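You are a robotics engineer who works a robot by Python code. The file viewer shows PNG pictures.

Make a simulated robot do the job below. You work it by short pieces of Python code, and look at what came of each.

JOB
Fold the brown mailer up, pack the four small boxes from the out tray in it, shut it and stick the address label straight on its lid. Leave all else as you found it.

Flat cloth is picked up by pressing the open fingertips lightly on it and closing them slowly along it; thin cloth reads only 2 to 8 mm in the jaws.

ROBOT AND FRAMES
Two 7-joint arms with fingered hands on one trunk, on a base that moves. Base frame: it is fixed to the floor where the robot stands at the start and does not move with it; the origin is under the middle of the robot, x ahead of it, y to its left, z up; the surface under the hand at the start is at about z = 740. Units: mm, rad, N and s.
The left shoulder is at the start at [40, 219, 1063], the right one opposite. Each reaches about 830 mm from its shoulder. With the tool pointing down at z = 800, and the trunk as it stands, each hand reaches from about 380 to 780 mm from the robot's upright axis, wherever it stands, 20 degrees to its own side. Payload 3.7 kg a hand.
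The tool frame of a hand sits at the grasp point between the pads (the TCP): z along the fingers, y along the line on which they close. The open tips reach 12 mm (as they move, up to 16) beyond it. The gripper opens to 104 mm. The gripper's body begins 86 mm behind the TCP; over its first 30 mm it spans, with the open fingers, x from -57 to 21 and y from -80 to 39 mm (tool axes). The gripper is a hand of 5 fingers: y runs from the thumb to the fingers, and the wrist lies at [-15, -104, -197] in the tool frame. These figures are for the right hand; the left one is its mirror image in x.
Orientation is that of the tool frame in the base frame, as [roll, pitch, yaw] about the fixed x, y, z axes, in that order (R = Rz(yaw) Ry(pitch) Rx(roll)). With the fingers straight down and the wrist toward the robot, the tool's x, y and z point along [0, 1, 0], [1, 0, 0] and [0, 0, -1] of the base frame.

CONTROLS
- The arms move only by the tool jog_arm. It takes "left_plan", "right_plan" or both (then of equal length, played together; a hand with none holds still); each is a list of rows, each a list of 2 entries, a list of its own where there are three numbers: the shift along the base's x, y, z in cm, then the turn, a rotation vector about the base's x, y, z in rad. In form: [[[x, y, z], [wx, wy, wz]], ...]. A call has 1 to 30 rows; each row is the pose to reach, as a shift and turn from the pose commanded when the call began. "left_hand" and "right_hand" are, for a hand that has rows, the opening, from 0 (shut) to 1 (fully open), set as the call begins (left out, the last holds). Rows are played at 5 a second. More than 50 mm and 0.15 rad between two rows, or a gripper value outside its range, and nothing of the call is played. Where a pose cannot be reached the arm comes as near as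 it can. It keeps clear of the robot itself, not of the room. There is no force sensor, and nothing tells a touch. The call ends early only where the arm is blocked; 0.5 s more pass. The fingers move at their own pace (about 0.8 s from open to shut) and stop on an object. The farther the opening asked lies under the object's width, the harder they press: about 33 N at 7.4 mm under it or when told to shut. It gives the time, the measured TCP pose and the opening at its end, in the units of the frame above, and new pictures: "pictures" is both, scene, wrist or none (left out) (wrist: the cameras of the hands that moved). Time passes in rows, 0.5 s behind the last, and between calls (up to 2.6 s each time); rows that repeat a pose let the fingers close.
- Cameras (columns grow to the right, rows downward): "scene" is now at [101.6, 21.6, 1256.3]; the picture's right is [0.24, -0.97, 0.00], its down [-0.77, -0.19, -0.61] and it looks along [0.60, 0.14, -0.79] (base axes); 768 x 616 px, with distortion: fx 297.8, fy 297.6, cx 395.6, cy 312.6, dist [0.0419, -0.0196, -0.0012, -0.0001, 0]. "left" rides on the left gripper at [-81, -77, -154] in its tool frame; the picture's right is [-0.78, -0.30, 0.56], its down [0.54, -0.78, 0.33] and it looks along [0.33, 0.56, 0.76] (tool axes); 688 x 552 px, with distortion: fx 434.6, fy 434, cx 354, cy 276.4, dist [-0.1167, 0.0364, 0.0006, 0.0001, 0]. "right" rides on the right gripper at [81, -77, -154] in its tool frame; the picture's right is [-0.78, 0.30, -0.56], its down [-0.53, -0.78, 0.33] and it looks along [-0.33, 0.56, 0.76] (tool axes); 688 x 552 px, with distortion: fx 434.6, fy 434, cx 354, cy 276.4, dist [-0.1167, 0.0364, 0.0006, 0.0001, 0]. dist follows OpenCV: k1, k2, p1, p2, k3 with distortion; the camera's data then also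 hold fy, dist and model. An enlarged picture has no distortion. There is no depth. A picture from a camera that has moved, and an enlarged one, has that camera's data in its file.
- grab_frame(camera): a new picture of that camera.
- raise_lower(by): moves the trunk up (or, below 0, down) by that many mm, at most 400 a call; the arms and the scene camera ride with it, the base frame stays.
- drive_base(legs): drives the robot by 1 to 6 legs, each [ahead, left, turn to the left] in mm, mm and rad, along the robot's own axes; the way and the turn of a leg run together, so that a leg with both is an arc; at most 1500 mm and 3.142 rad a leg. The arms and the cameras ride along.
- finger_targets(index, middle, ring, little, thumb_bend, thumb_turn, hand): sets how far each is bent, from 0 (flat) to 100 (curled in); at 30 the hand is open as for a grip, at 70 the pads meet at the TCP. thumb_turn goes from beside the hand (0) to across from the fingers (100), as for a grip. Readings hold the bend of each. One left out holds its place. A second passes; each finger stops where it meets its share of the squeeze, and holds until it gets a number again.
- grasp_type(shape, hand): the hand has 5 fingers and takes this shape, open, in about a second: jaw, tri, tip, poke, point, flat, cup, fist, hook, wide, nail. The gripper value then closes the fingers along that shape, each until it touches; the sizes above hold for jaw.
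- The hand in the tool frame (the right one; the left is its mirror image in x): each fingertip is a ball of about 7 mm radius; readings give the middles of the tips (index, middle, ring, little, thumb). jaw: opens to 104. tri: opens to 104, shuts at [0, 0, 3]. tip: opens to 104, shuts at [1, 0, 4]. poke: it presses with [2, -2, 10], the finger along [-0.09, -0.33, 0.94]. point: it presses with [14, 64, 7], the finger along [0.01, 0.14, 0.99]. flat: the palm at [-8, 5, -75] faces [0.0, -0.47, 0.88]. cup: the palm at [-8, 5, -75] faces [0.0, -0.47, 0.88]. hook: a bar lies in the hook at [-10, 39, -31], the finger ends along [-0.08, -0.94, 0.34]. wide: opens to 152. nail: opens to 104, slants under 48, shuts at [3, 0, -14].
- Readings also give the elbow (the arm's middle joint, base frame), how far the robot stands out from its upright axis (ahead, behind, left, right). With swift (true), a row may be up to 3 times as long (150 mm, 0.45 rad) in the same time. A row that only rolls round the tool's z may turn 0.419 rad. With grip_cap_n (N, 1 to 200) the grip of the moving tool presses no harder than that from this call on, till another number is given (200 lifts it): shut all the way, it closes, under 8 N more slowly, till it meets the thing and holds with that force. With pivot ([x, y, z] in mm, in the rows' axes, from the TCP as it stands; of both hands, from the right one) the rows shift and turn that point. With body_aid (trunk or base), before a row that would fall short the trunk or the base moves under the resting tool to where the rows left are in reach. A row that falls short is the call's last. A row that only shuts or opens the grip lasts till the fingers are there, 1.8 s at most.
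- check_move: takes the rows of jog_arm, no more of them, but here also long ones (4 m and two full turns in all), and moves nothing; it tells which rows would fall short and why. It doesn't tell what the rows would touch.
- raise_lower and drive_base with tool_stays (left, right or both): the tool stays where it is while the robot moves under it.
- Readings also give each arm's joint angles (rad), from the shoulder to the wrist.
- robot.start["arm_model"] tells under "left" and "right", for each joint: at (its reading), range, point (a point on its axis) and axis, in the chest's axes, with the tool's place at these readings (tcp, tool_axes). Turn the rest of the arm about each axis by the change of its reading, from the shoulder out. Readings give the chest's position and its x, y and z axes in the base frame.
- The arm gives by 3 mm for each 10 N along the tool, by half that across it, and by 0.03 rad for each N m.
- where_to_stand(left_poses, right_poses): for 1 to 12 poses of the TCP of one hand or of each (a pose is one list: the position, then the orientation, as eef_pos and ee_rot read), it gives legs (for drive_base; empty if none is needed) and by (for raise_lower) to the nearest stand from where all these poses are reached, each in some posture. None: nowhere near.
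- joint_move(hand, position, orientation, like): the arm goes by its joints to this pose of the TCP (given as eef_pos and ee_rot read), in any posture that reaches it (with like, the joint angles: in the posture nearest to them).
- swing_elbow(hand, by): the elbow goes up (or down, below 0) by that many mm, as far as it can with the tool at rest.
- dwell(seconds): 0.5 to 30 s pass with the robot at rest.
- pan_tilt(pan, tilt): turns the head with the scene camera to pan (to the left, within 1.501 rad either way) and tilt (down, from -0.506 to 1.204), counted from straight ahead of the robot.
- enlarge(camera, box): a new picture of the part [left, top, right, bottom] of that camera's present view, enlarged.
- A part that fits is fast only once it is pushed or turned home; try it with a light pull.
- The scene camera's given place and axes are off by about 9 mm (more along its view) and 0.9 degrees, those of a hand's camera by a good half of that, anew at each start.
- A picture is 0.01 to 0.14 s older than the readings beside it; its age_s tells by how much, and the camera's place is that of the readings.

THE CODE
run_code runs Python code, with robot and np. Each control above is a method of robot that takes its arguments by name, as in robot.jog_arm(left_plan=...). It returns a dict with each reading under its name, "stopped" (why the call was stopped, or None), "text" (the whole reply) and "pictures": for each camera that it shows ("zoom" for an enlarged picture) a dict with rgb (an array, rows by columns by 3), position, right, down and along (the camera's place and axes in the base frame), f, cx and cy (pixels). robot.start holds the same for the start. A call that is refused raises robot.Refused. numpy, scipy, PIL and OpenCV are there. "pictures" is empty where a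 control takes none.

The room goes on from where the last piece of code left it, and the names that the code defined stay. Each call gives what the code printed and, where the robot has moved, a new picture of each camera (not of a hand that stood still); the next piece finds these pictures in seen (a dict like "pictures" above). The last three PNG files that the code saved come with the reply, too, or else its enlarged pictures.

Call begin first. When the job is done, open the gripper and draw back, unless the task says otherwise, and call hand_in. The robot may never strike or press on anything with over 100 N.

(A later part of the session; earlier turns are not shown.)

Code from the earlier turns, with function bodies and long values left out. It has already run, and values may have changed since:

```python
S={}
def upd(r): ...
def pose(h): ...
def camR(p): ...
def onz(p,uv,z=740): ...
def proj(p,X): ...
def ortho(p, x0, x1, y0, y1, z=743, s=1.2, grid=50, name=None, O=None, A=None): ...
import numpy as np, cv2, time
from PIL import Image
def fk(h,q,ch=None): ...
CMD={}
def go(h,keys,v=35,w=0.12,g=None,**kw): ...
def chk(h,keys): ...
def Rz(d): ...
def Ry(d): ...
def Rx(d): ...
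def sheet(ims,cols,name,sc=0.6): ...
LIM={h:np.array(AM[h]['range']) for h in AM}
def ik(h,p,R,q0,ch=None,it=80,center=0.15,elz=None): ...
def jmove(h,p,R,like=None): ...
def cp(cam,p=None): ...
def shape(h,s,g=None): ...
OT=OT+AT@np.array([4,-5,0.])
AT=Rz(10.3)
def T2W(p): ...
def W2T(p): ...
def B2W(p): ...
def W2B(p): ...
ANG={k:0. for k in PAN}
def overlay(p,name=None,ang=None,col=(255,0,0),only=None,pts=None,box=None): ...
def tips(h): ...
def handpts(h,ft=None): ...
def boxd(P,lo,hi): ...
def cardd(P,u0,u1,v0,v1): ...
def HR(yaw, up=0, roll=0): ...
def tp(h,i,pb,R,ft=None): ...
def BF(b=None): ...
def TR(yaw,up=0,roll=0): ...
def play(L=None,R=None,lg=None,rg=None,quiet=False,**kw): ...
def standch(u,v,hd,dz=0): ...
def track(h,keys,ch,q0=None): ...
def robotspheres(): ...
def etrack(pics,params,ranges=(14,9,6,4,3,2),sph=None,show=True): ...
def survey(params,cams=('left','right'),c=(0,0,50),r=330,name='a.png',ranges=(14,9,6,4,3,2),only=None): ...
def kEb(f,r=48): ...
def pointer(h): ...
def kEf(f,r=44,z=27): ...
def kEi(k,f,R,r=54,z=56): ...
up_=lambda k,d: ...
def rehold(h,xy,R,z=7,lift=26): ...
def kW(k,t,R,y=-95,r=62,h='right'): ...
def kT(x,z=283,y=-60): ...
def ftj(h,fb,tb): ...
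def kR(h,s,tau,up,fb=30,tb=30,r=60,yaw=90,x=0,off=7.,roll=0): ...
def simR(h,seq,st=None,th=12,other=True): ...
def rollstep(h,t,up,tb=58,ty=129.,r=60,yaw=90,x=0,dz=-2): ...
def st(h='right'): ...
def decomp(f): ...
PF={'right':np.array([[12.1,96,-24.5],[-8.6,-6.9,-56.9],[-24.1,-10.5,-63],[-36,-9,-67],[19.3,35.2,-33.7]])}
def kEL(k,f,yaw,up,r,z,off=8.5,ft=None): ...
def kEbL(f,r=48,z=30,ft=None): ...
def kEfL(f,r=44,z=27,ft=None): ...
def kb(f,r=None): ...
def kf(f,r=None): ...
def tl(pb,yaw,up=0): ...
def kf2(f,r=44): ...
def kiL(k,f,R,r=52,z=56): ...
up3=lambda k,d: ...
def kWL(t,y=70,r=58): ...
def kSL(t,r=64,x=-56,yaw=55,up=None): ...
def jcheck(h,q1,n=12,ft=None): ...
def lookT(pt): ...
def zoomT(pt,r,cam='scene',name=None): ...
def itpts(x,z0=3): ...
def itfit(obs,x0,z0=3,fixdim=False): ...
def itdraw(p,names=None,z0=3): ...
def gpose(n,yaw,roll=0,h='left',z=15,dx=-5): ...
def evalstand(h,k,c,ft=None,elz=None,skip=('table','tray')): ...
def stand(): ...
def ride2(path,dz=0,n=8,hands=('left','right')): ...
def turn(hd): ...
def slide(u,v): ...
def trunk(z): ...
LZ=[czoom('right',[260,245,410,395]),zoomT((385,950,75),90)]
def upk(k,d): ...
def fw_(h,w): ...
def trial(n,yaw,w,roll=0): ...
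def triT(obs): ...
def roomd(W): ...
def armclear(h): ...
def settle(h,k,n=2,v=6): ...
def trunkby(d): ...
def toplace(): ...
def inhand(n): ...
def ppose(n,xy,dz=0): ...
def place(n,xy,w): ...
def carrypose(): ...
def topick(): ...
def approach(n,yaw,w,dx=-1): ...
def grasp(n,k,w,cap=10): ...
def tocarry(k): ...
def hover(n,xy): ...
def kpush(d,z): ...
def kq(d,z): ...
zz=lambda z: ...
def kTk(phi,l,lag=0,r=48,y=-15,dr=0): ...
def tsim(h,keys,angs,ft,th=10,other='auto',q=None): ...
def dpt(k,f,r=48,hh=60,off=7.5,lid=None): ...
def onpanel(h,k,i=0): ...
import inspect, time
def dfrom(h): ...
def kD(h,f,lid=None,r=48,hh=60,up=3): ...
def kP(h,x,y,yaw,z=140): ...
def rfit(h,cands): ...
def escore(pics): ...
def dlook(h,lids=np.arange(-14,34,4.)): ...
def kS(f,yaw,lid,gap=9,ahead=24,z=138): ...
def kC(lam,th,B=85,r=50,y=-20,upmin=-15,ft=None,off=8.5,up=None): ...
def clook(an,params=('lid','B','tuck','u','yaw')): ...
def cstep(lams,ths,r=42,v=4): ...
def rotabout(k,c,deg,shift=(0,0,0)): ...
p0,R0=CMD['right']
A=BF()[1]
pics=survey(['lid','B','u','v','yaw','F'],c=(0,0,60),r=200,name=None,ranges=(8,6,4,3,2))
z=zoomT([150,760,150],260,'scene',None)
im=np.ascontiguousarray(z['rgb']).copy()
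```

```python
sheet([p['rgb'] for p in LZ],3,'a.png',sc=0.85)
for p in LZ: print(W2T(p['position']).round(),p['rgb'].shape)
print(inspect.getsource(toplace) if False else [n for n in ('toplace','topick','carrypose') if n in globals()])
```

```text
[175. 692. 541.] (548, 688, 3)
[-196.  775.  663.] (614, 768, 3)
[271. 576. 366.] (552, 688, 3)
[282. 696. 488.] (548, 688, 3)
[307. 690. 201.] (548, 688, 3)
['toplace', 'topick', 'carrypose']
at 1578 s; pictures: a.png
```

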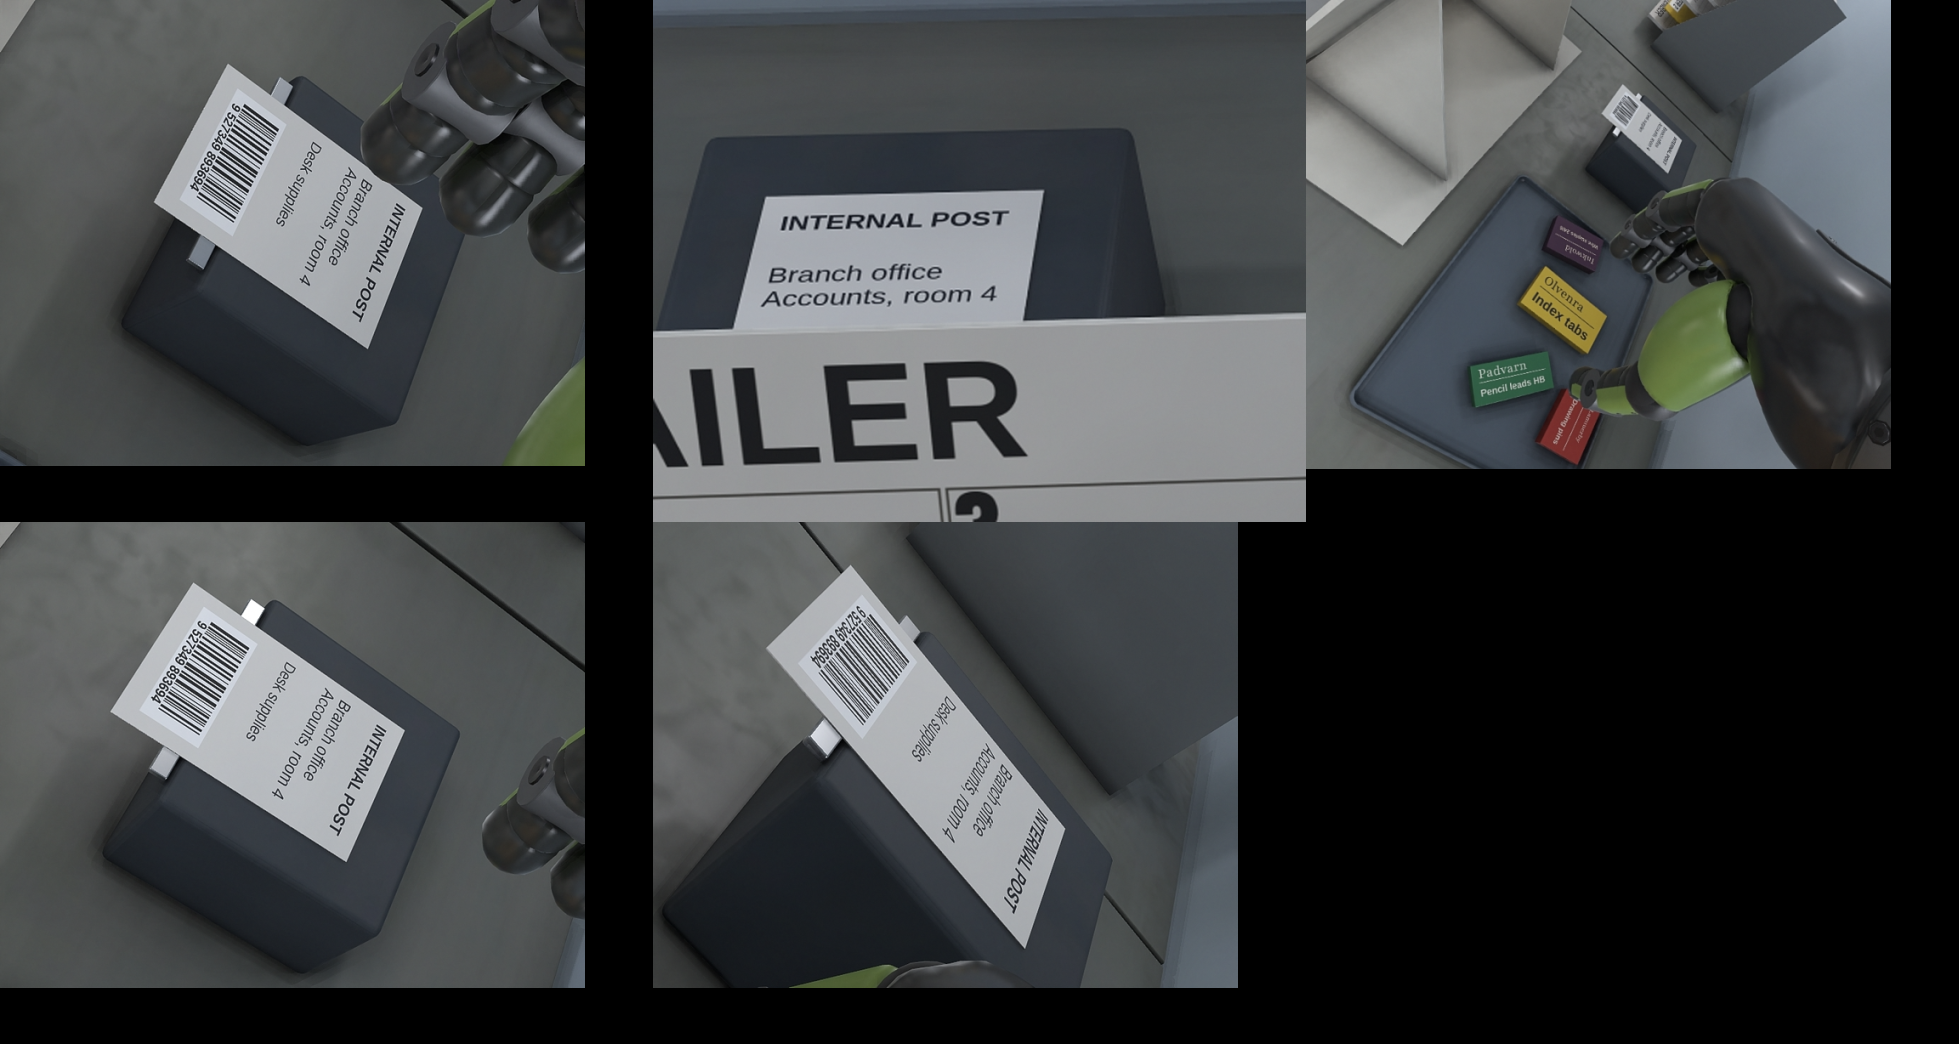

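```python
print(LIM['right'].round(2).tolist())
for s,g in (('tip',0.0),('tri',0.0),('tri',0.25)):
    shape('right',s,g); print(s,g,np.array(S['right_fingertips']).tolist(),S['right_grip_width'])
sheet([LZ[3]['rgb'],LZ[4]['rgb'],LZ[0]['rgb']],3,'a.png',sc=1)
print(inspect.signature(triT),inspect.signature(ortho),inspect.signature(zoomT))
```

```text
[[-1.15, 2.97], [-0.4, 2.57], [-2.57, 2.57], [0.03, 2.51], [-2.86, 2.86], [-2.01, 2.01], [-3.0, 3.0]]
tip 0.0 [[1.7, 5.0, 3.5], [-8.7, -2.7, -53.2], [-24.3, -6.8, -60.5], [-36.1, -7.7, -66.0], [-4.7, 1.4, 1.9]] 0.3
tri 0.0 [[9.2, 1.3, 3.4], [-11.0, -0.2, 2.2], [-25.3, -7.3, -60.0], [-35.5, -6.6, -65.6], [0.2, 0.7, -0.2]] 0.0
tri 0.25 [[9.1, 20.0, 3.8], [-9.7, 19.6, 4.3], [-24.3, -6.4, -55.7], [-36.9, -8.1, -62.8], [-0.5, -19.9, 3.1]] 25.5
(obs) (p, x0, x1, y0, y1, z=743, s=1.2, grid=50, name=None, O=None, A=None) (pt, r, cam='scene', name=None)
at 1598 s; pictures: scene, right
```

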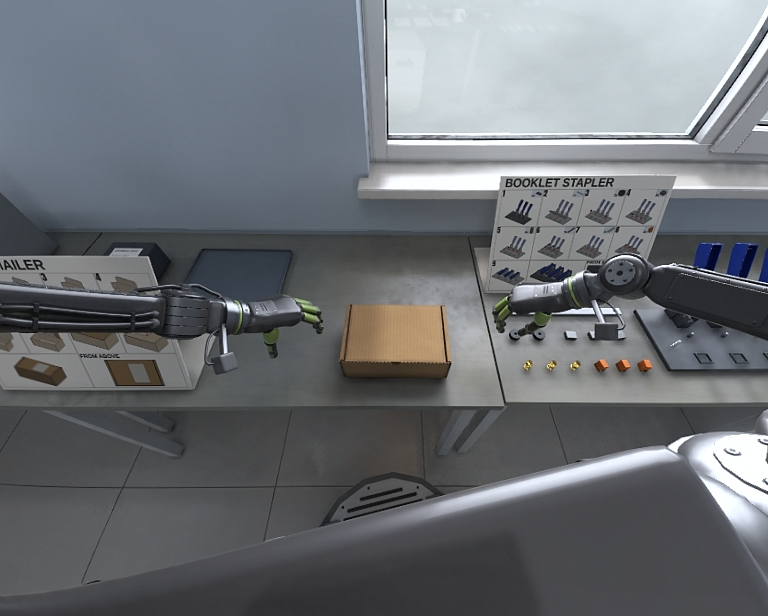

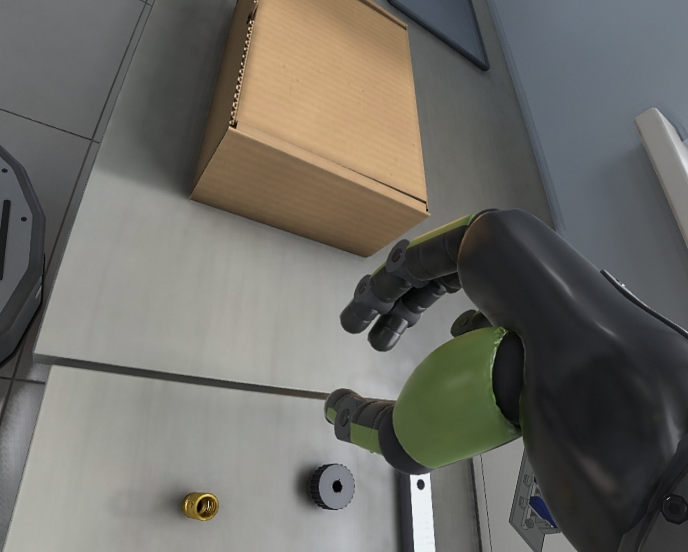

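```python
def RLb(psi,al=0,be=0):
    # thumb on top; tool z heads psi, dips by al; be rolls the index side down
    R0=np.array([[0,-1,0],[0,0,-1],[1,0,0.]]).T   # columns x,y,z for psi=0
    return Rz(psi)@Ry(al)@Rx(be)@R0
print(np.linalg.det(RLb(0)),RLb(90).round(2).T)
FT=np.array([[1.5,18,3.5],[-8.7,-2.7,-53.2],[-24.3,-6.8,-60.5],[-36.1,-7.7,-66],[-1,-18,2.5]])
def evalL(k,c,seeds,ft=FT,h='right',skip=()):
    ch=standch(*c); old=S['chest position'],S['chest axes']; S['chest position'],S['chest axes']=ch[0],ch[1].T; out=[]
    try:
        for q0 in seeds:
            q,e,m,pts=ik(h,k[0],k[1],q0,ch,it=35)
            if e>3: continue
            n,P,r=handpts(h,ft); W=np.vstack([P@k[1].T+k[0],np.linspace(pts[3],pts[5],10),np.linspace(pts[2],pts[3],6)]); r=np.r_[r,[50]*10,[58]*6]
            ds=roomd(W); d=min(((ds[x]-r).min(),x) for x in ('cardL','wall','rack','sill'))
            out.append((round(min(m,q[3]-0.3),2),round(d[0]),d[1],q,W2T(pts[3]).round()))
    finally: S['chest position'],S['chest axes']=old
    return out
seeds=[[1.6,0.7,-1.3,1.3,-1.0,0.4,-0.8],[1.6,0.7,-1.3,1.3,1.5,0.4,1.5],[1.6,0.7,-1.3,1.3,-1.5,-0.4,-1.5],[1.6,0.7,-1.3,1.3,1.0,-0.4,2]]
t=time.time(); res=[]
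for psi,al in ((90,0),(75,0),(60,12)):
    k=(T2W([316,955,75.5]),AT@RLb(psi,al))
    for v in (600,700,800,900):
        for hd in (30,45,60):
            for dz in (-70,50):
                for o in evalL(k,(-282,v,hd,dz),seeds): res.append((psi,al,v,hd,dz)+o)
print(time.time()-t,len(res))
for psi in (90,75,60):
    rr=[r for r in res if r[0]==psi]; rr.sort(key=lambda r:-min(r[5]*100,r[6]))
    for r in rr[:6]: print(r[:8],r[8].round(2),r[9])
```

```text
1.0 [[ 1. -0.  0.]
 [ 0.  0. -1.]
 [ 0.  1.  0.]]
10.588810682296753 245
(90, 0, 600, 60, -70, np.float64(1.06), 48, 'cardL') [ 1.   1.1 -1.4  1.4 -1.3  0.3 -0.6] [234. 496. 295.]
(90, 0, 600, 60, -70, np.float64(0.55), 46, 'cardL') [ 1.1  1.1 -1.6  1.4  2.  -0.2  2.5] [239. 504. 313.]
(90, 0, 600, 60, -70, np.float64(0.53), 43, 'cardL') [ 1.4  1.1 -2.   1.4 -0.4  0.1 -1.3] [245. 523. 346.]
(90, 0, 600, 45, -70, np.float64(0.87), 40, 'cardL') [ 1.1  0.7 -1.4  1.2 -1.3  0.5 -0.7] [196. 496. 262.]
(90, 0, 600, 45, -70, np.float64(0.59), 39, 'cardL') [ 1.1  0.7 -1.4  1.2  1.9 -0.4  2.4] [199. 497. 269.]
(90, 0, 600, 60, -70, np.float64(0.39), 51, 'cardL') [ 0.5  1.  -0.6  1.4  1.5 -0.6  2.6] [200. 485. 219.]
(75, 0, 600, 60, -70, np.float64(0.8), 14, 'cardL') [ 1.2  1.1 -1.8  1.6  0.4 -0.3 -2. ] [241. 512. 322.]
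(75, 0, 600, 60, -70, np.float64(0.65), 13, 'cardL') [ 1.3  1.1 -1.9  1.6  0.3 -0.3 -1.9] [244. 519. 334.]
(75, 0, 700, 60, -70, np.float64(0.69), 7, 'cardL') [ 1.1  1.4 -1.7  1.8  0.1 -0.2 -1.8] [229. 525. 343.]
(75, 0, 700, 60, -70, np.float64(0.69), 7, 'cardL') [ 1.   1.4 -1.6  1.8  0.2 -0.2 -1.9] [227. 522. 338.]
(75, 0, 600, 60, -70, np.float64(0.06), 8, 'cardL') [ 1.7  1.  -2.5  1.6  2.8  0.3  2.2] [245. 559. 385.]
(75, 0, 700, 60, -70, np.float64(0.07), 6, 'cardL') [ 1.7  1.3 -2.4  1.8  2.8  0.2  1.9] [237. 547. 372.]
(60, 12, 600, 60, -70, np.float64(0.84), -15, 'cardL') [ 1.3  1.  -1.7  1.7  0.7 -0.7 -2. ] [242. 543. 328.]
(60, 12, 600, 60, -70, np.float64(0.85), -16, 'cardL') [ 1.2  1.  -1.6  1.7  0.7 -0.8 -2.1] [239. 536. 310.]
(60, 12, 700, 60, -70, np.float64(0.59), -18, 'cardL') [ 1.3  1.3 -1.8  1.9  0.6 -0.7 -2. ] [237. 552. 349.]
(60, 12, 700, 60, -70, np.float64(0.59), -19, 'cardL') [ 1.   1.3 -1.5  1.9  0.6 -0.7 -2.1] [232. 543. 329.]
(60, 12, 800, 60, 50, np.float64(0.72), -20, 'cardL') [ 0.9  1.4 -1.8  1.8 -0.2 -0.4 -1.4] [225. 623. 441.]
(60, 12, 700, 60, 50, np.float64(0.87), -21, 'cardL') [ 0.9  1.1 -1.6  1.6  0.2 -0.5 -1.7] [229. 585. 402.]
at 1598 s; pictures: none, as the robot has not moved
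```

```python
shape('right','tip',0.3); print(np.array(S['right_fingertips'])[[0,4]].tolist(),S['right_grip_width'],S['right_bend'])
for g,cap in ((0.1,4),(0.03,4),(0.0,4)):
    play(R=[CMD['right']]*3,rg=g,grip_cap_n=cap,quiet=True); upd(robot.dwell(seconds=0.5)); print(g,np.array(S['right_fingertips'])[[0,4]].tolist(),S['right_grip_width'],S['right_bend'])
p,R=pose('right'); z=zoomT(W2T(p),45,'right',None)
sheet([z['rgb'],LZ[3]['rgb'],LZ[4]['rgb']],3,'a.png',sc=0.9)
```

```text
[[0.6, 21.3, 3.3], [-0.1, -23.5, 2.8]] 30.0 [58.0, 93.0, 95.0, 96.0, 58.0, 100.0]
0.1 [[0.8, 12.6, 3.4], [0.6, -13.1, 3.4]] 11.7 [66.0, 93.0, 95.0, 96.0, 66.0, 100.0]
0.03 [[2.0, 8.7, 4.1], [0.0, -8.9, 3.7]] 1.9 [67.0, 93.0, 95.0, 96.0, 69.0, 100.0]
0.0 [[2.1, 4.9, 3.9], [-0.4, -6.4, 3.6]] 0.2 [70.0, 98.0, 100.0, 100.0, 70.0, 100.0]
at 1608 s; pictures: scene, right, a.png
```

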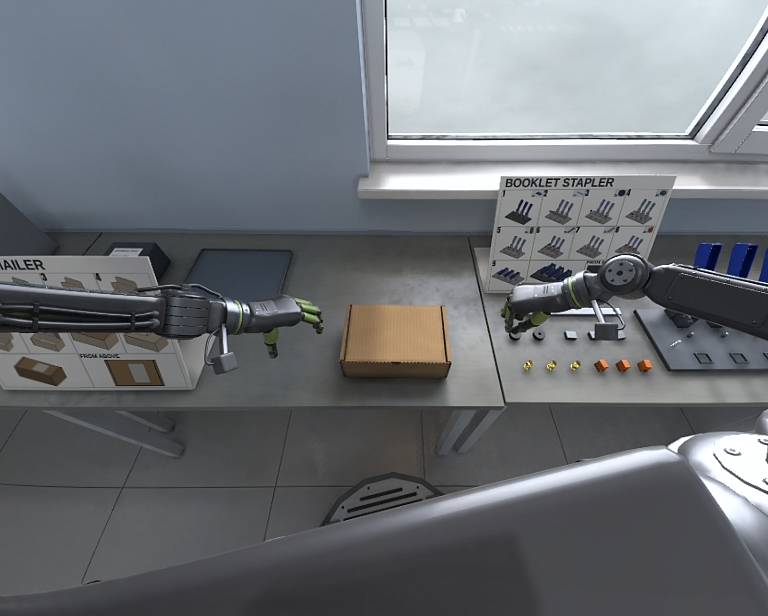

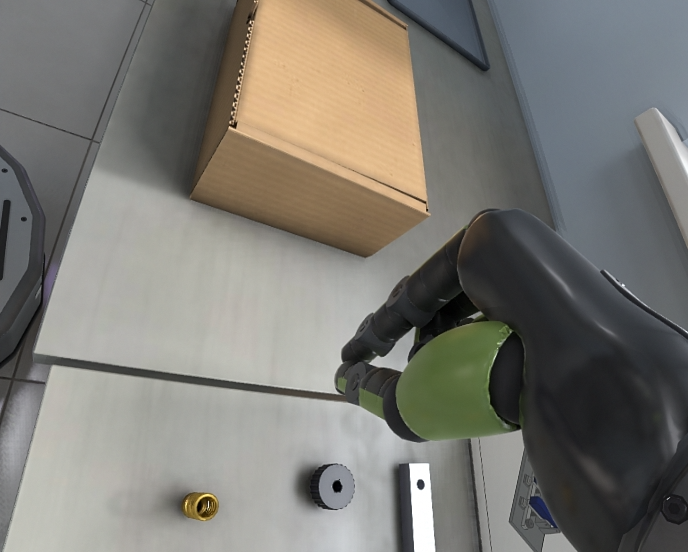

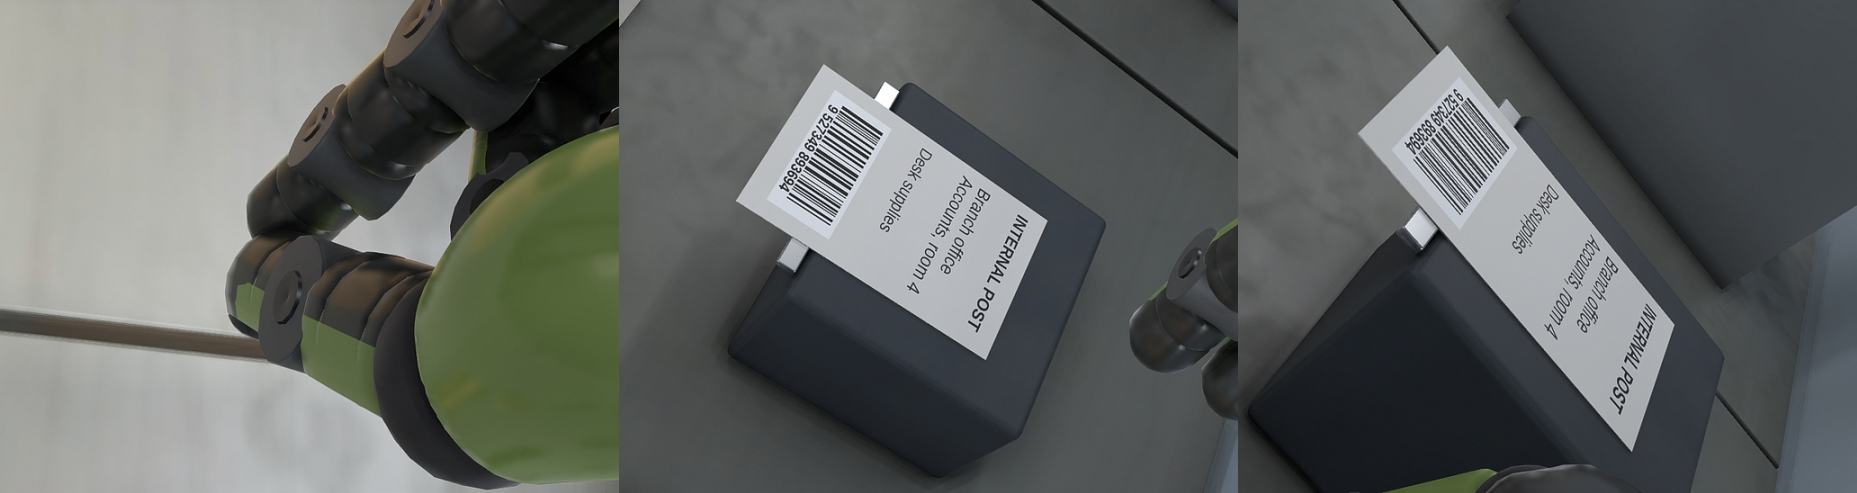

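```python
for n,a,b in (('bar near',(175.6,293),(186,253)),('bar far',(193,303),(203,276)),('foot',(122,391),(12,456)),('label NR',(131,223),(133,148)),('label NL',(229,72),(232,51)),('label FR',(408,399),(437,501)),('label FL',(476,244),(485,360))):
    print(n,triT([(LZ[3],a),(LZ[4],b)]))
t=time.time(); res=[]
kpl=(B2W([-42,-20,125]),BF()[1]@RLb(88,0,25)); print((BF()[1].T@kpl[1]).round(2).T)
kLp=tp('left',0,[35,10,88],HR(-60,-10),PF['left'])
for u in (-300,-350):
  for v in (100,170,240,320):
    for hd in (0,15,30,45):
        o=evalL(kpl,(u,v,hd,-70),[[1.1,0.7,-1.4,1.8,-1.3,1.0,-0.7],[1.1,0.7,-1.4,1.8,1.9,-1.0,2.4]])
        ml=track('left',[kLp],standch(u,v,hd,-70))[0]
        for x in o: res.append((round(min(x[0],ml),2),x[0],round(ml,2),u,v,hd,x[3].round(2),x[4]))
res.sort(key=lambda r:-r[0])
for r in res[:10]: print(r)
```

```text
bar near (array([325.9, 924.5,  75.1]), [1.6, 2.3])
bar far (array([332.4, 925.4,  74.1]), [1.9, 2.8])
foot (array([334.4, 916.8,   3.9]), [3.0, 4.0])
label NR (array([301.6, 938. ,  74.8]), [2.2, 3.1])
label NL (array([ 301.8, 1013.8,   74.5]), [2.3, 3.1])
label FR (array([415.1, 939.5,  73.8]), [2.7, 4.0])
label FL (array([ 414.8, 1014.9,   74. ]), [1.8, 2.4])
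[[ 0.9 -0.  -0.4]
 [-0.4  0.  -0.9]
 [ 0.   1.   0. ]]
(np.float64(0.85), np.float64(0.93), np.float64(0.85), -350, 240, 0, array([ 1. ,  0.7, -1.3,  1.6, -1. ,  1.1, -0.8]), array([ -95., -177.,  253.]))
(np.float64(0.83), np.float64(0.95), np.float64(0.83), -350, 170, 0, array([ 1. ,  0.6, -1.3,  1.6, -1.1,  1. , -0.7]), array([ -69., -203.,  241.]))
(np.float64(0.82), np.float64(0.82), np.float64(0.84), -350, 320, 0, array([ 1. ,  0.9, -1.3,  1.6, -0.9,  1.2, -0.9]), array([-125., -135.,  271.]))
(np.float64(0.78), np.float64(0.78), np.float64(0.85), -350, 100, 0, array([ 1.1,  0.4, -1.3,  1.5, -1.2,  0.9, -0.6]), array([ -46., -221.,  235.]))
(np.float64(0.77), np.float64(0.77), np.float64(0.78), -350, 100, 15, array([ 1. ,  0.7, -1.2,  1.7, -1.3,  0.8, -0.4]), array([  -5., -244.,  243.]))
(np.float64(0.72), np.float64(0.72), np.float64(0.84), -350, 320, 0, array([ 0.9,  0.8, -1. ,  1.6,  2.1, -1.3,  2.3]), array([-134., -126.,  241.]))
(np.float64(0.71), np.float64(0.74), np.float64(0.71), -300, 320, 0, array([ 0.9,  1. , -1.2,  1.8, -0.9,  1.1, -0.9]), array([-108., -158.,  272.]))
(np.float64(0.7), np.float64(0.7), np.float64(0.71), -300, 320, 0, array([ 0.8,  1. , -1.1,  1.8,  2.1, -1.2,  2.3]), array([-115., -153.,  253.]))
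(np.float64(0.7), np.float64(0.7), np.float64(0.81), -350, 170, 15, array([ 0.9,  0.9, -1.2,  1.8, -1.1,  0.9, -0.6]), array([ -34., -227.,  258.]))
(np.float64(0.68), np.float64(0.69), np.float64(0.68), -350, 240, 15, array([ 0.8,  1.1, -1.1,  1.8, -1. ,  0.9, -0.8]), array([ -66., -199.,  280.]))
at 1608 s; pictures: none, as the robot has not moved
```

```python
def roomd(W):
    P=W2T(W)
    return {'table':boxd(P,(0,-2000,-30),(570,2500,0)),'cardL':np.minimum(np.minimum(cardd(P,30,187,692,1125),boxd(P,(30,692,0),(228,1125,4))),boxd(P,(150,770,0),(190,1050,110))),'cardR':np.minimum(cardd(P,322,490,-440,0),boxd(P,(322,-440,0),(520,0,5))),
      'tray':boxd(P,(270,562,0),(490,842,12)),'parts':boxd(P,(80,-500,0),(280,-38,28)),'wall':575-P[:,0],'sill':boxd(P,(520,-1500,125),(600,350,175)),
      'disp':np.minimum(boxd(P,(332,910,0),(460,1042,73)),boxd(P,(326,924,70),(334,1030,75))),'rack':boxd(P,(240,1225,0),(500,1450,330))}
play(R=[CMD['right']]*2,rg=0.28,quiet=True)
go('right',[(T2W([130,-40,250]),CMD['right'][1])],v=30)
s=stand(); hd=s[2]
def parkL(hd,s,z=270): return (T2W([s[0]+600*np.cos(np.radians(hd+62)),s[1]+600*np.sin(np.radians(hd+62)),z]),TR(hd+5,0))
kl=[(T2W([60,470,260]),TR(-35,5)),(T2W([-60,620,290]),TR(-5,0)),parkL(hd,s)]
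print(W2T(kl[-1][0]).round()); tsim('left',kl,None,None); print(chk('left',kl)[:150])
kr=(T2W([190,-60,260]),AT@RLb(57))
q,e,m,pts=ik('right',kr[0],kr[1],[1.1,0.7,-1.4,1.5,-1.3,0.5,-0.7]); print(q.round(2),e,m,S['right_joint angles']); jcheck('right',q); qr=q
```

```text
right B [  -8.3 -281.   252.8] err [-1.5 -1.4  2.8] rot 0.1 w 29.8 q 0.99 1.64 -1.04 1.92 2.11 -1.02 -0.88
[-156.  819.  270.]
0 e177 m0.02 2.5 0.7 -2.5 2.3 1.2 -0.2 0.8 | 
1 e0 m0.07 2.7 1.9 -2.4 2.4 1.4 -1.4 0.4 | 
2 e0 m0.31 2.6 2.3 -2.0 2.1 1.3 -1.6 -0.1 | 
left hand would fall short: row 2, 3 (row 2: joint 6, 7 at its end (1 is at the shoulder); short by 167.0 mm and 0.454 rad; another posture of the arm
[ 0.8  1.8 -1.2  1.8 -0.5  0.6 -1.4] 3.5878145907248863e-13 0.6756340886083065 [0.995, 1.637, -1.042, 1.915, 2.11, -1.016, -0.883]
[127. -42. 252.] [173. -82. 238.] [ 214. -121.  240.] [ 248. -151.  256.] [ 275. -170.  280.] [ 293. -173.  306.] [ 300. -163.  329.] [ 298. -141.  342.] [ 284. -114.  342.] [261. -87. 327.] [229. -67. 299.] [190. -60. 260.] 
  | other (np.float64(414.97525639411026), 'index/index')
at 1611 s; pictures: scene, right
```

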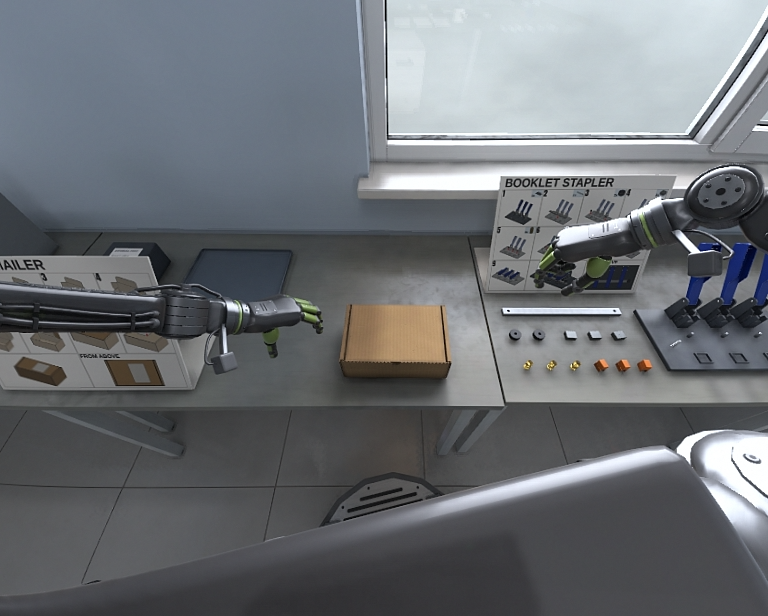

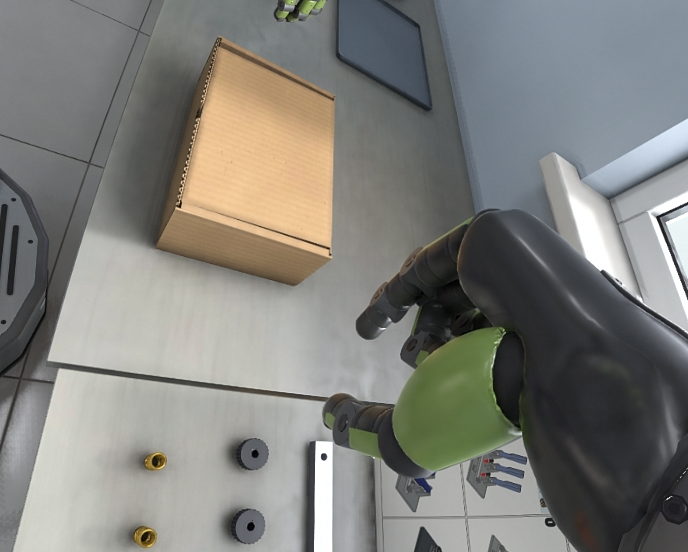

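```python
jmove('right',kr[0],kr[1],like=qr)
kl1=(T2W([130,470,250]),TR(-35,0))
q,e,m,pts=ik('left',kl1[0],kl1[1],[1.3,1.0,-1.3,2.0,1.3,-1.1,0.2]); print(q.round(2),e,m,S['left_joint angles']); jcheck('left',q); ql=q
```

```text
right jmove None [ 578.5 -423.9  999.7] [0.73, 1.77, -1.16, 1.84, -0.46, 0.61, -1.45] elbow [246.2, -702.9, 1233.2]
[ 1.3  0.9 -1.2  1.9  1.3 -1.1  0.2] 3.9736927975212994e-13 0.6027734068696893 [1.819, 0.651, -2.52, 1.803, 0.574, 0.122, 0.939]
[104. 439. 113.] [125. 426. 124.] [142. 418. 137.] [155. 413. 151.] [165. 413. 164.] [171. 415. 177.] [172. 421. 189.] [170. 428. 202.] [165. 437. 214.] [156. 447. 226.] [145. 458. 238.] [130. 470. 250.] 
 SL:49(index) TL:49(index) IL:53(index) eFL:55(index) dL:58(index) lid:58(index) | other (np.float64(422.7165680235321), 'index/index')
at 1615 s; pictures: scene, right
```

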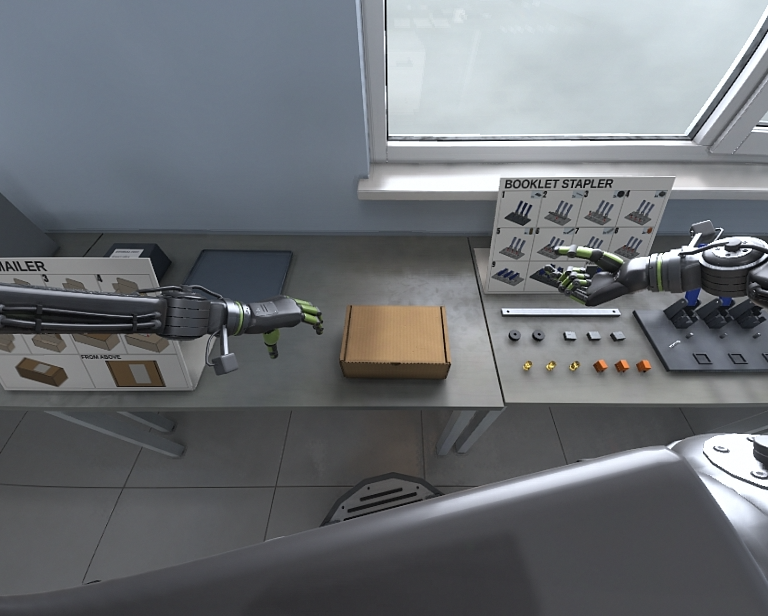

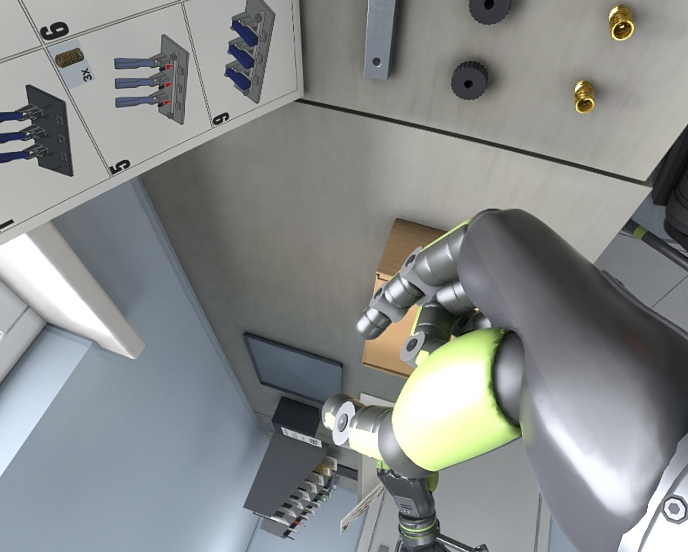

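```python
go('left',[upk(CMD['left'],50)],v=25,quiet=True)
jmove('left',kl1[0],kl1[1],like=ql)
kl=[(T2W([60,560,300]),TR(-15,0)),(T2W([-50,690,310]),TR(0,0)),parkL(hd,stand(),290)]
tsim('left',kl,None,None); print(chk('left',kl)[:150])
```

```text
left jmove None [424.7  86.1 989.4] [1.27, 0.87, -1.19, 1.92, 1.31, -1.13, 0.19] elbow [87.5, 291.0, 1132.9]
0 e0 m0.35 1.3 1.2 -1.1 2.2 1.3 -1.2 0.5 | 
1 e0 m0.28 1.3 1.8 -1.1 2.2 1.6 -1.0 0.3 | 
2 e0 m0.40 1.3 2.2 -1.3 2.1 1.7 -0.9 -0.0 | 
every row is in reach
left fingertips at the last pose, as now bent (base frame): [[117.0, 391.0, 1027.0], [110.0, 406.0, 1027.0], [103.0, 421.0, 1030
at 1618 s; pictures: scene, right, left
```

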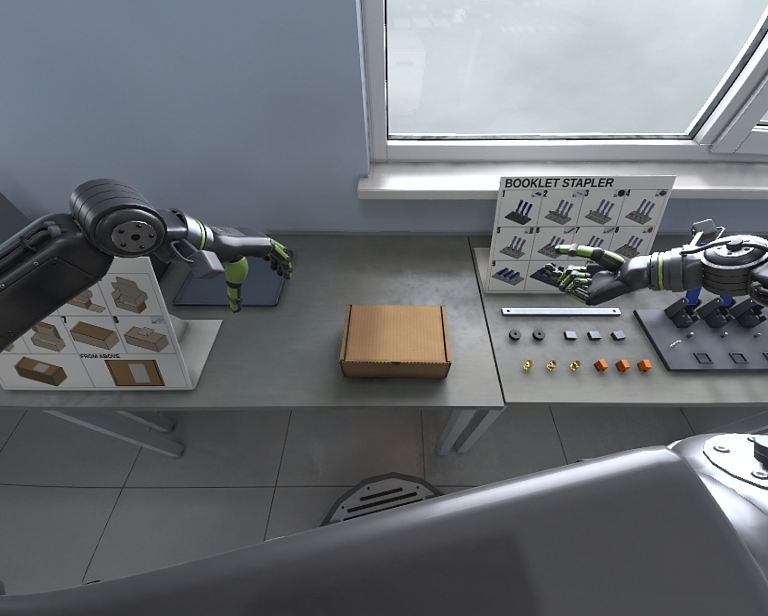

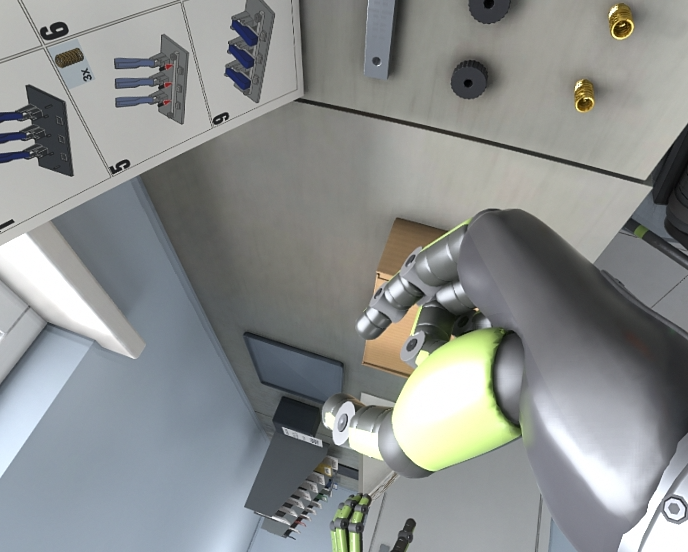

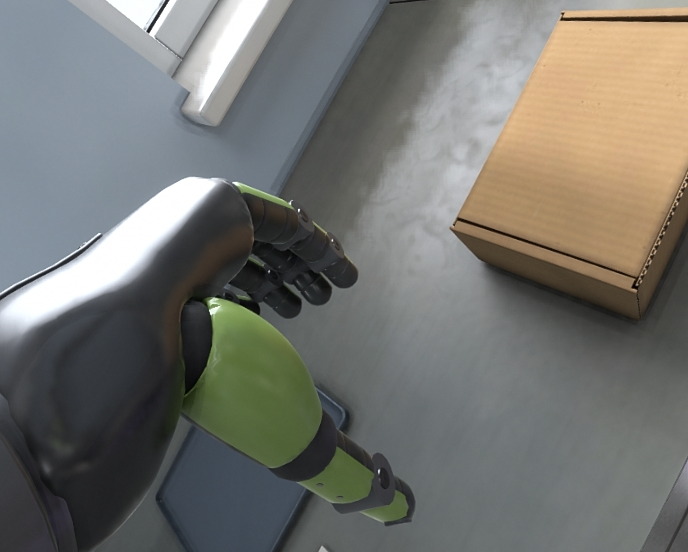

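```python
go('left',kl,v=35)
c=ride2([(-321,580,12),(-321,580,47),(-285,590,47)]); c2=ride2([(-321,580,12)],dz=-70)
if c>25: slide(-321,580)
print(stand()); lookT([100,900,120])
z=zoomT([75,900,70],230,'scene',None)
# rectify the card face
e1=AT@np.array([0,-1.,0]); e2=AT@np.array([157,0,257.]); e2/=np.linalg.norm(e2); O=T2W([30,1125,0])
xs,ys=np.meshgrid(np.arange(0,433,0.3),np.arange(160,0,-0.3)); P=O+xs[...,None]*e1+ys[...,None]*e2; uv=proj(z,P.reshape(-1,3)).reshape(*xs.shape,2).astype('f4')
Image.fromarray(cv2.remap(z['rgb'],uv[...,0],uv[...,1],cv2.INTER_CUBIC)).save('a.png')
```

```text
left B [-303.4  576.7  289.1] err [ 0.4  0.8 -0.9] rot 0.5 w 86.8 q 1.31 2.16 -1.33 2.06 1.72 -0.88 -0.01
ride [(93, 'right cardL'), (134, 'right B'), (134, 'right IL'), (134, 'right IR')]
ride [(64, 'right lid'), (65, 'right IR'), (65, 'right SR'), (65, 'right TR')]
drive None [-318.1  581.4] head 11.9
[-318.1  581.4   11.9]
at 1627 s; pictures: scene, right, left, a.png
```

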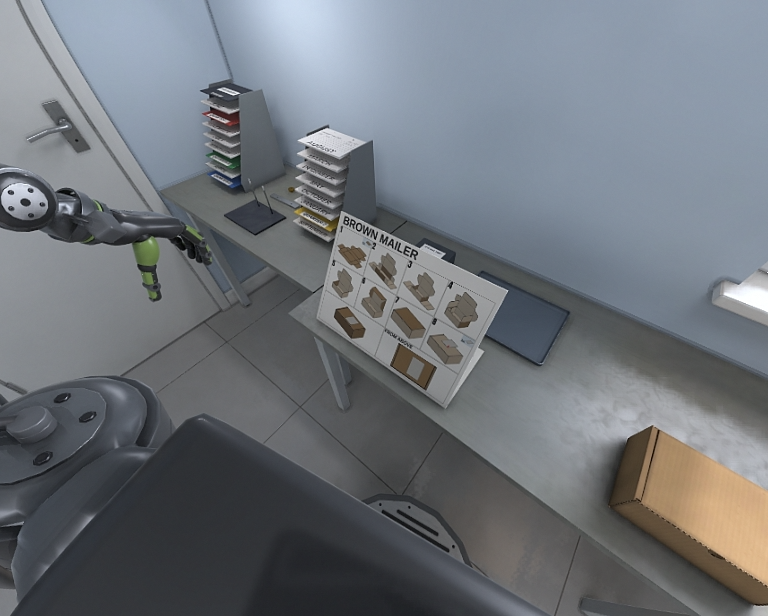

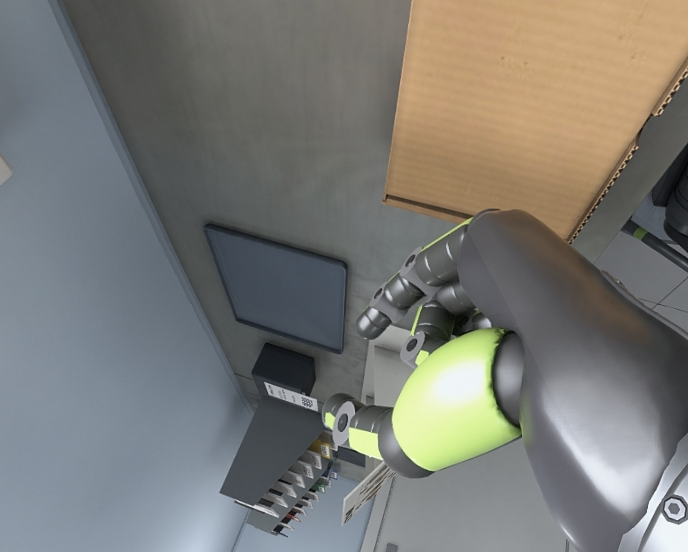

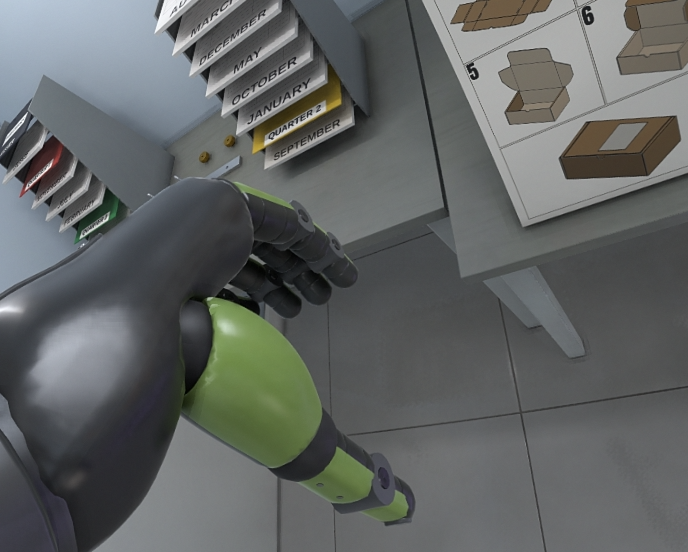

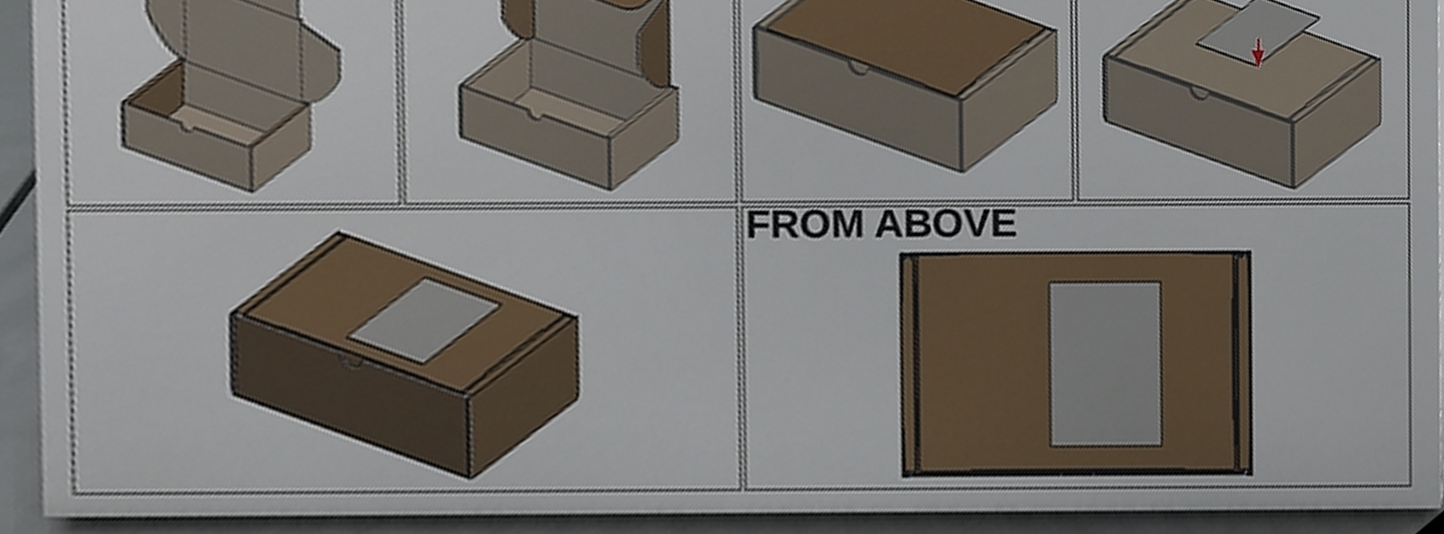

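```python
c=ride2([(-318,581,48),(-286,590,48)])
if c>25: turn(48); slide(-286,590)
c=ride2([tuple(stand())],dz=-60)
if c>25: trunkby(-60)
print(stand(),W2T(pose('right')[0]).round(),S['right_joint angles'])
lookT([330,850,75])
RP=AT@RLb(86)
keys=[(T2W([325,700,170]),RP),(T2W([310,820,100]),RP),(T2W([308,880,75]),RP),(T2W([311,955,74]),RP)]
tsim('right',keys,None,None); print(chk('right',keys)[:120])
```

```text
ride [(89, 'right cardL'), (135, 'right B'), (135, 'right IL'), (135, 'right SL')]
drive None [-317.3  577.9] head 47.6
drive None [-285.2  592.7] head 48.0
ride [(114, 'right cardL'), (142, 'right tray'), (147, 'right wall'), (154, 'right table')]
trunk 1134.0 None R tcp [299.9 646.4 202.1]
[-285.3  592.6   48. ] [300. 646. 202.] [0.726, 1.759, -1.162, 1.833, -0.464, 0.613, -1.443]
0 e0 m0.72 0.7 1.6 -1.0 1.8 -0.8 0.4 -1.1 | 
1 e0 m0.90 0.8 1.2 -1.2 1.6 -1.4 0.4 -0.6 | 
2 e0 m1.06 0.8 1.0 -1.2 1.5 -1.5 0.4 -0.5 | tray:17(index) disp:27(index)
3 e0 m1.13 0.9 0.7 -1.2 1.2 -1.6 0.5 -0.5 | disp:12(index) cardL:31(fore) tray:37(palm)
every row is in reach
right fingertips at the last pose, as now bent (base frame): [[517.0, 600.0, 789.0], [514.0, 549.0
at 1633 s; pictures: scene, right, left
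```

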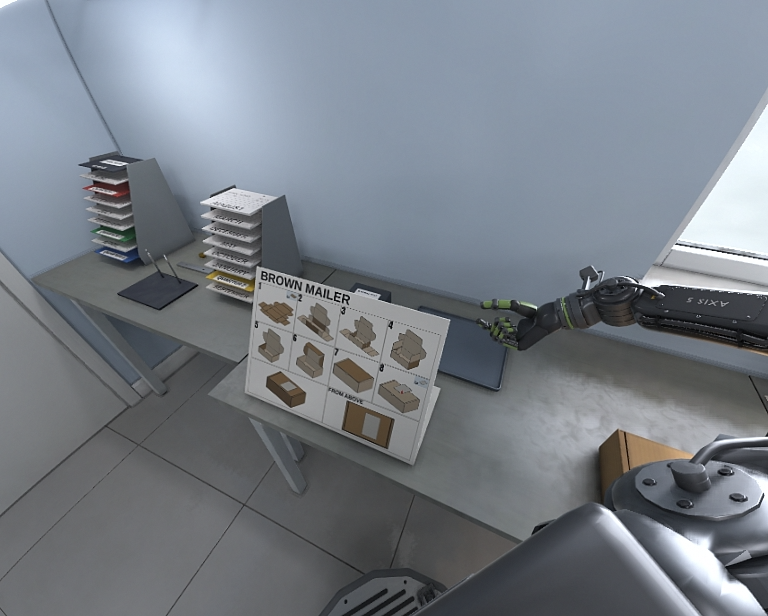

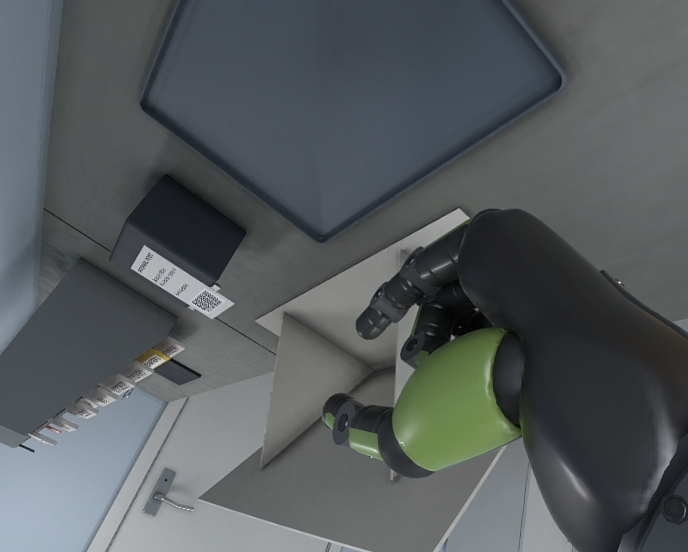

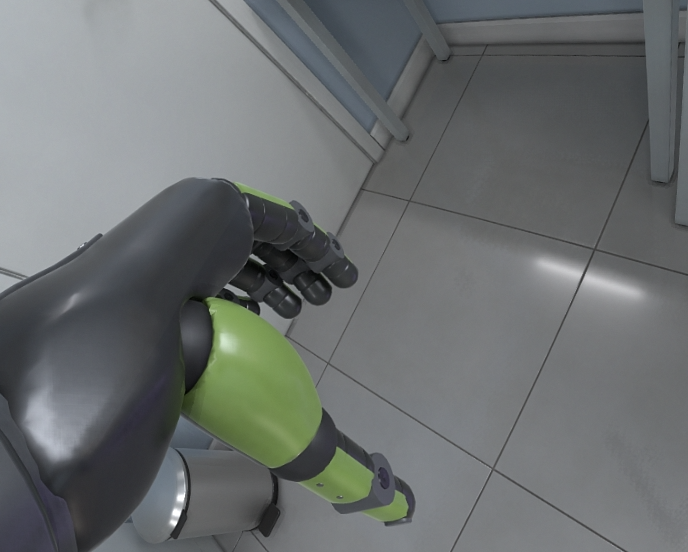

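```python
p=cp('right'); 
def rayT(p,uv):
    a=onz(p,uv,740.); a=np.array(a).reshape(-1)[:3]; o=np.array(p['position']); d=(a-o); return W2T(o),d@AT/np.linalg.norm(d)
print('foot',W2T(np.array(onz(p,(285,313),OT[2]+3)).reshape(-1)[:3]).round())
K=np.array([[p['f'],0,p['cx']],[0,p['f'],p['cy']],[0,0,1]]); x=cv2.undistortPoints(np.array([[[262.,468.]]]),K,np.array([-0.1167,0.0364,0.0006,0.0001,0]))[0,0]
d=(camR(p)@np.r_[x,1])@AT; o=W2T(p['position']); n=np.array([257,0,-157.]); t=((np.array([34,0,0])-o)@n)/(d@n); print('top',(o+t*d).round())
keys=[(T2W([325,720,170]),RP),(T2W([312,830,110]),RP),(T2W([308,885,78]),RP)]
go('right',keys,v=20); print(armclear('right'),W2T(pose('right')[0]).round(1))
LAB=np.array([[301.5,938,74.8],[301.7,1014,74.5],[415,1014.7,74],[415,939,73.8]])
def lshow(p,L=None,extra=()):
    im=np.ascontiguousarray(p['rgb']).copy(); 
    for P in list(LAB if L is None else L): cv2.circle(im,tuple((proj(p,T2W(P))[0]*16).astype(int)),48,(255,0,0),1,cv2.LINE_AA,4)
    for P in extra: cv2.circle(im,tuple((proj(p,P)[0]*16).astype(int)),48,(0,255,255),1,cv2.LINE_AA,4)
    return im
z=zoomT([345,950,70],90,'right',None); Image.fromarray(lshow(z,extra=tips('right')[[0,4]])).save('a.png'); LZ.append(z)
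```

```text
foot [ 212. 1031.    3.]
top [ 160. 1015.  206.]
right B [159.3 647.8  75.3] err [ 0.1  0.1 -2.7] rot 0.3 w 29.8 q 0.84 0.95 -1.19 1.44 -1.55 0.41 -0.49
tray:18(index) disp:24(index) [308.1 885.1  75.3]
at 1637 s; pictures: scene, right, a.png
```

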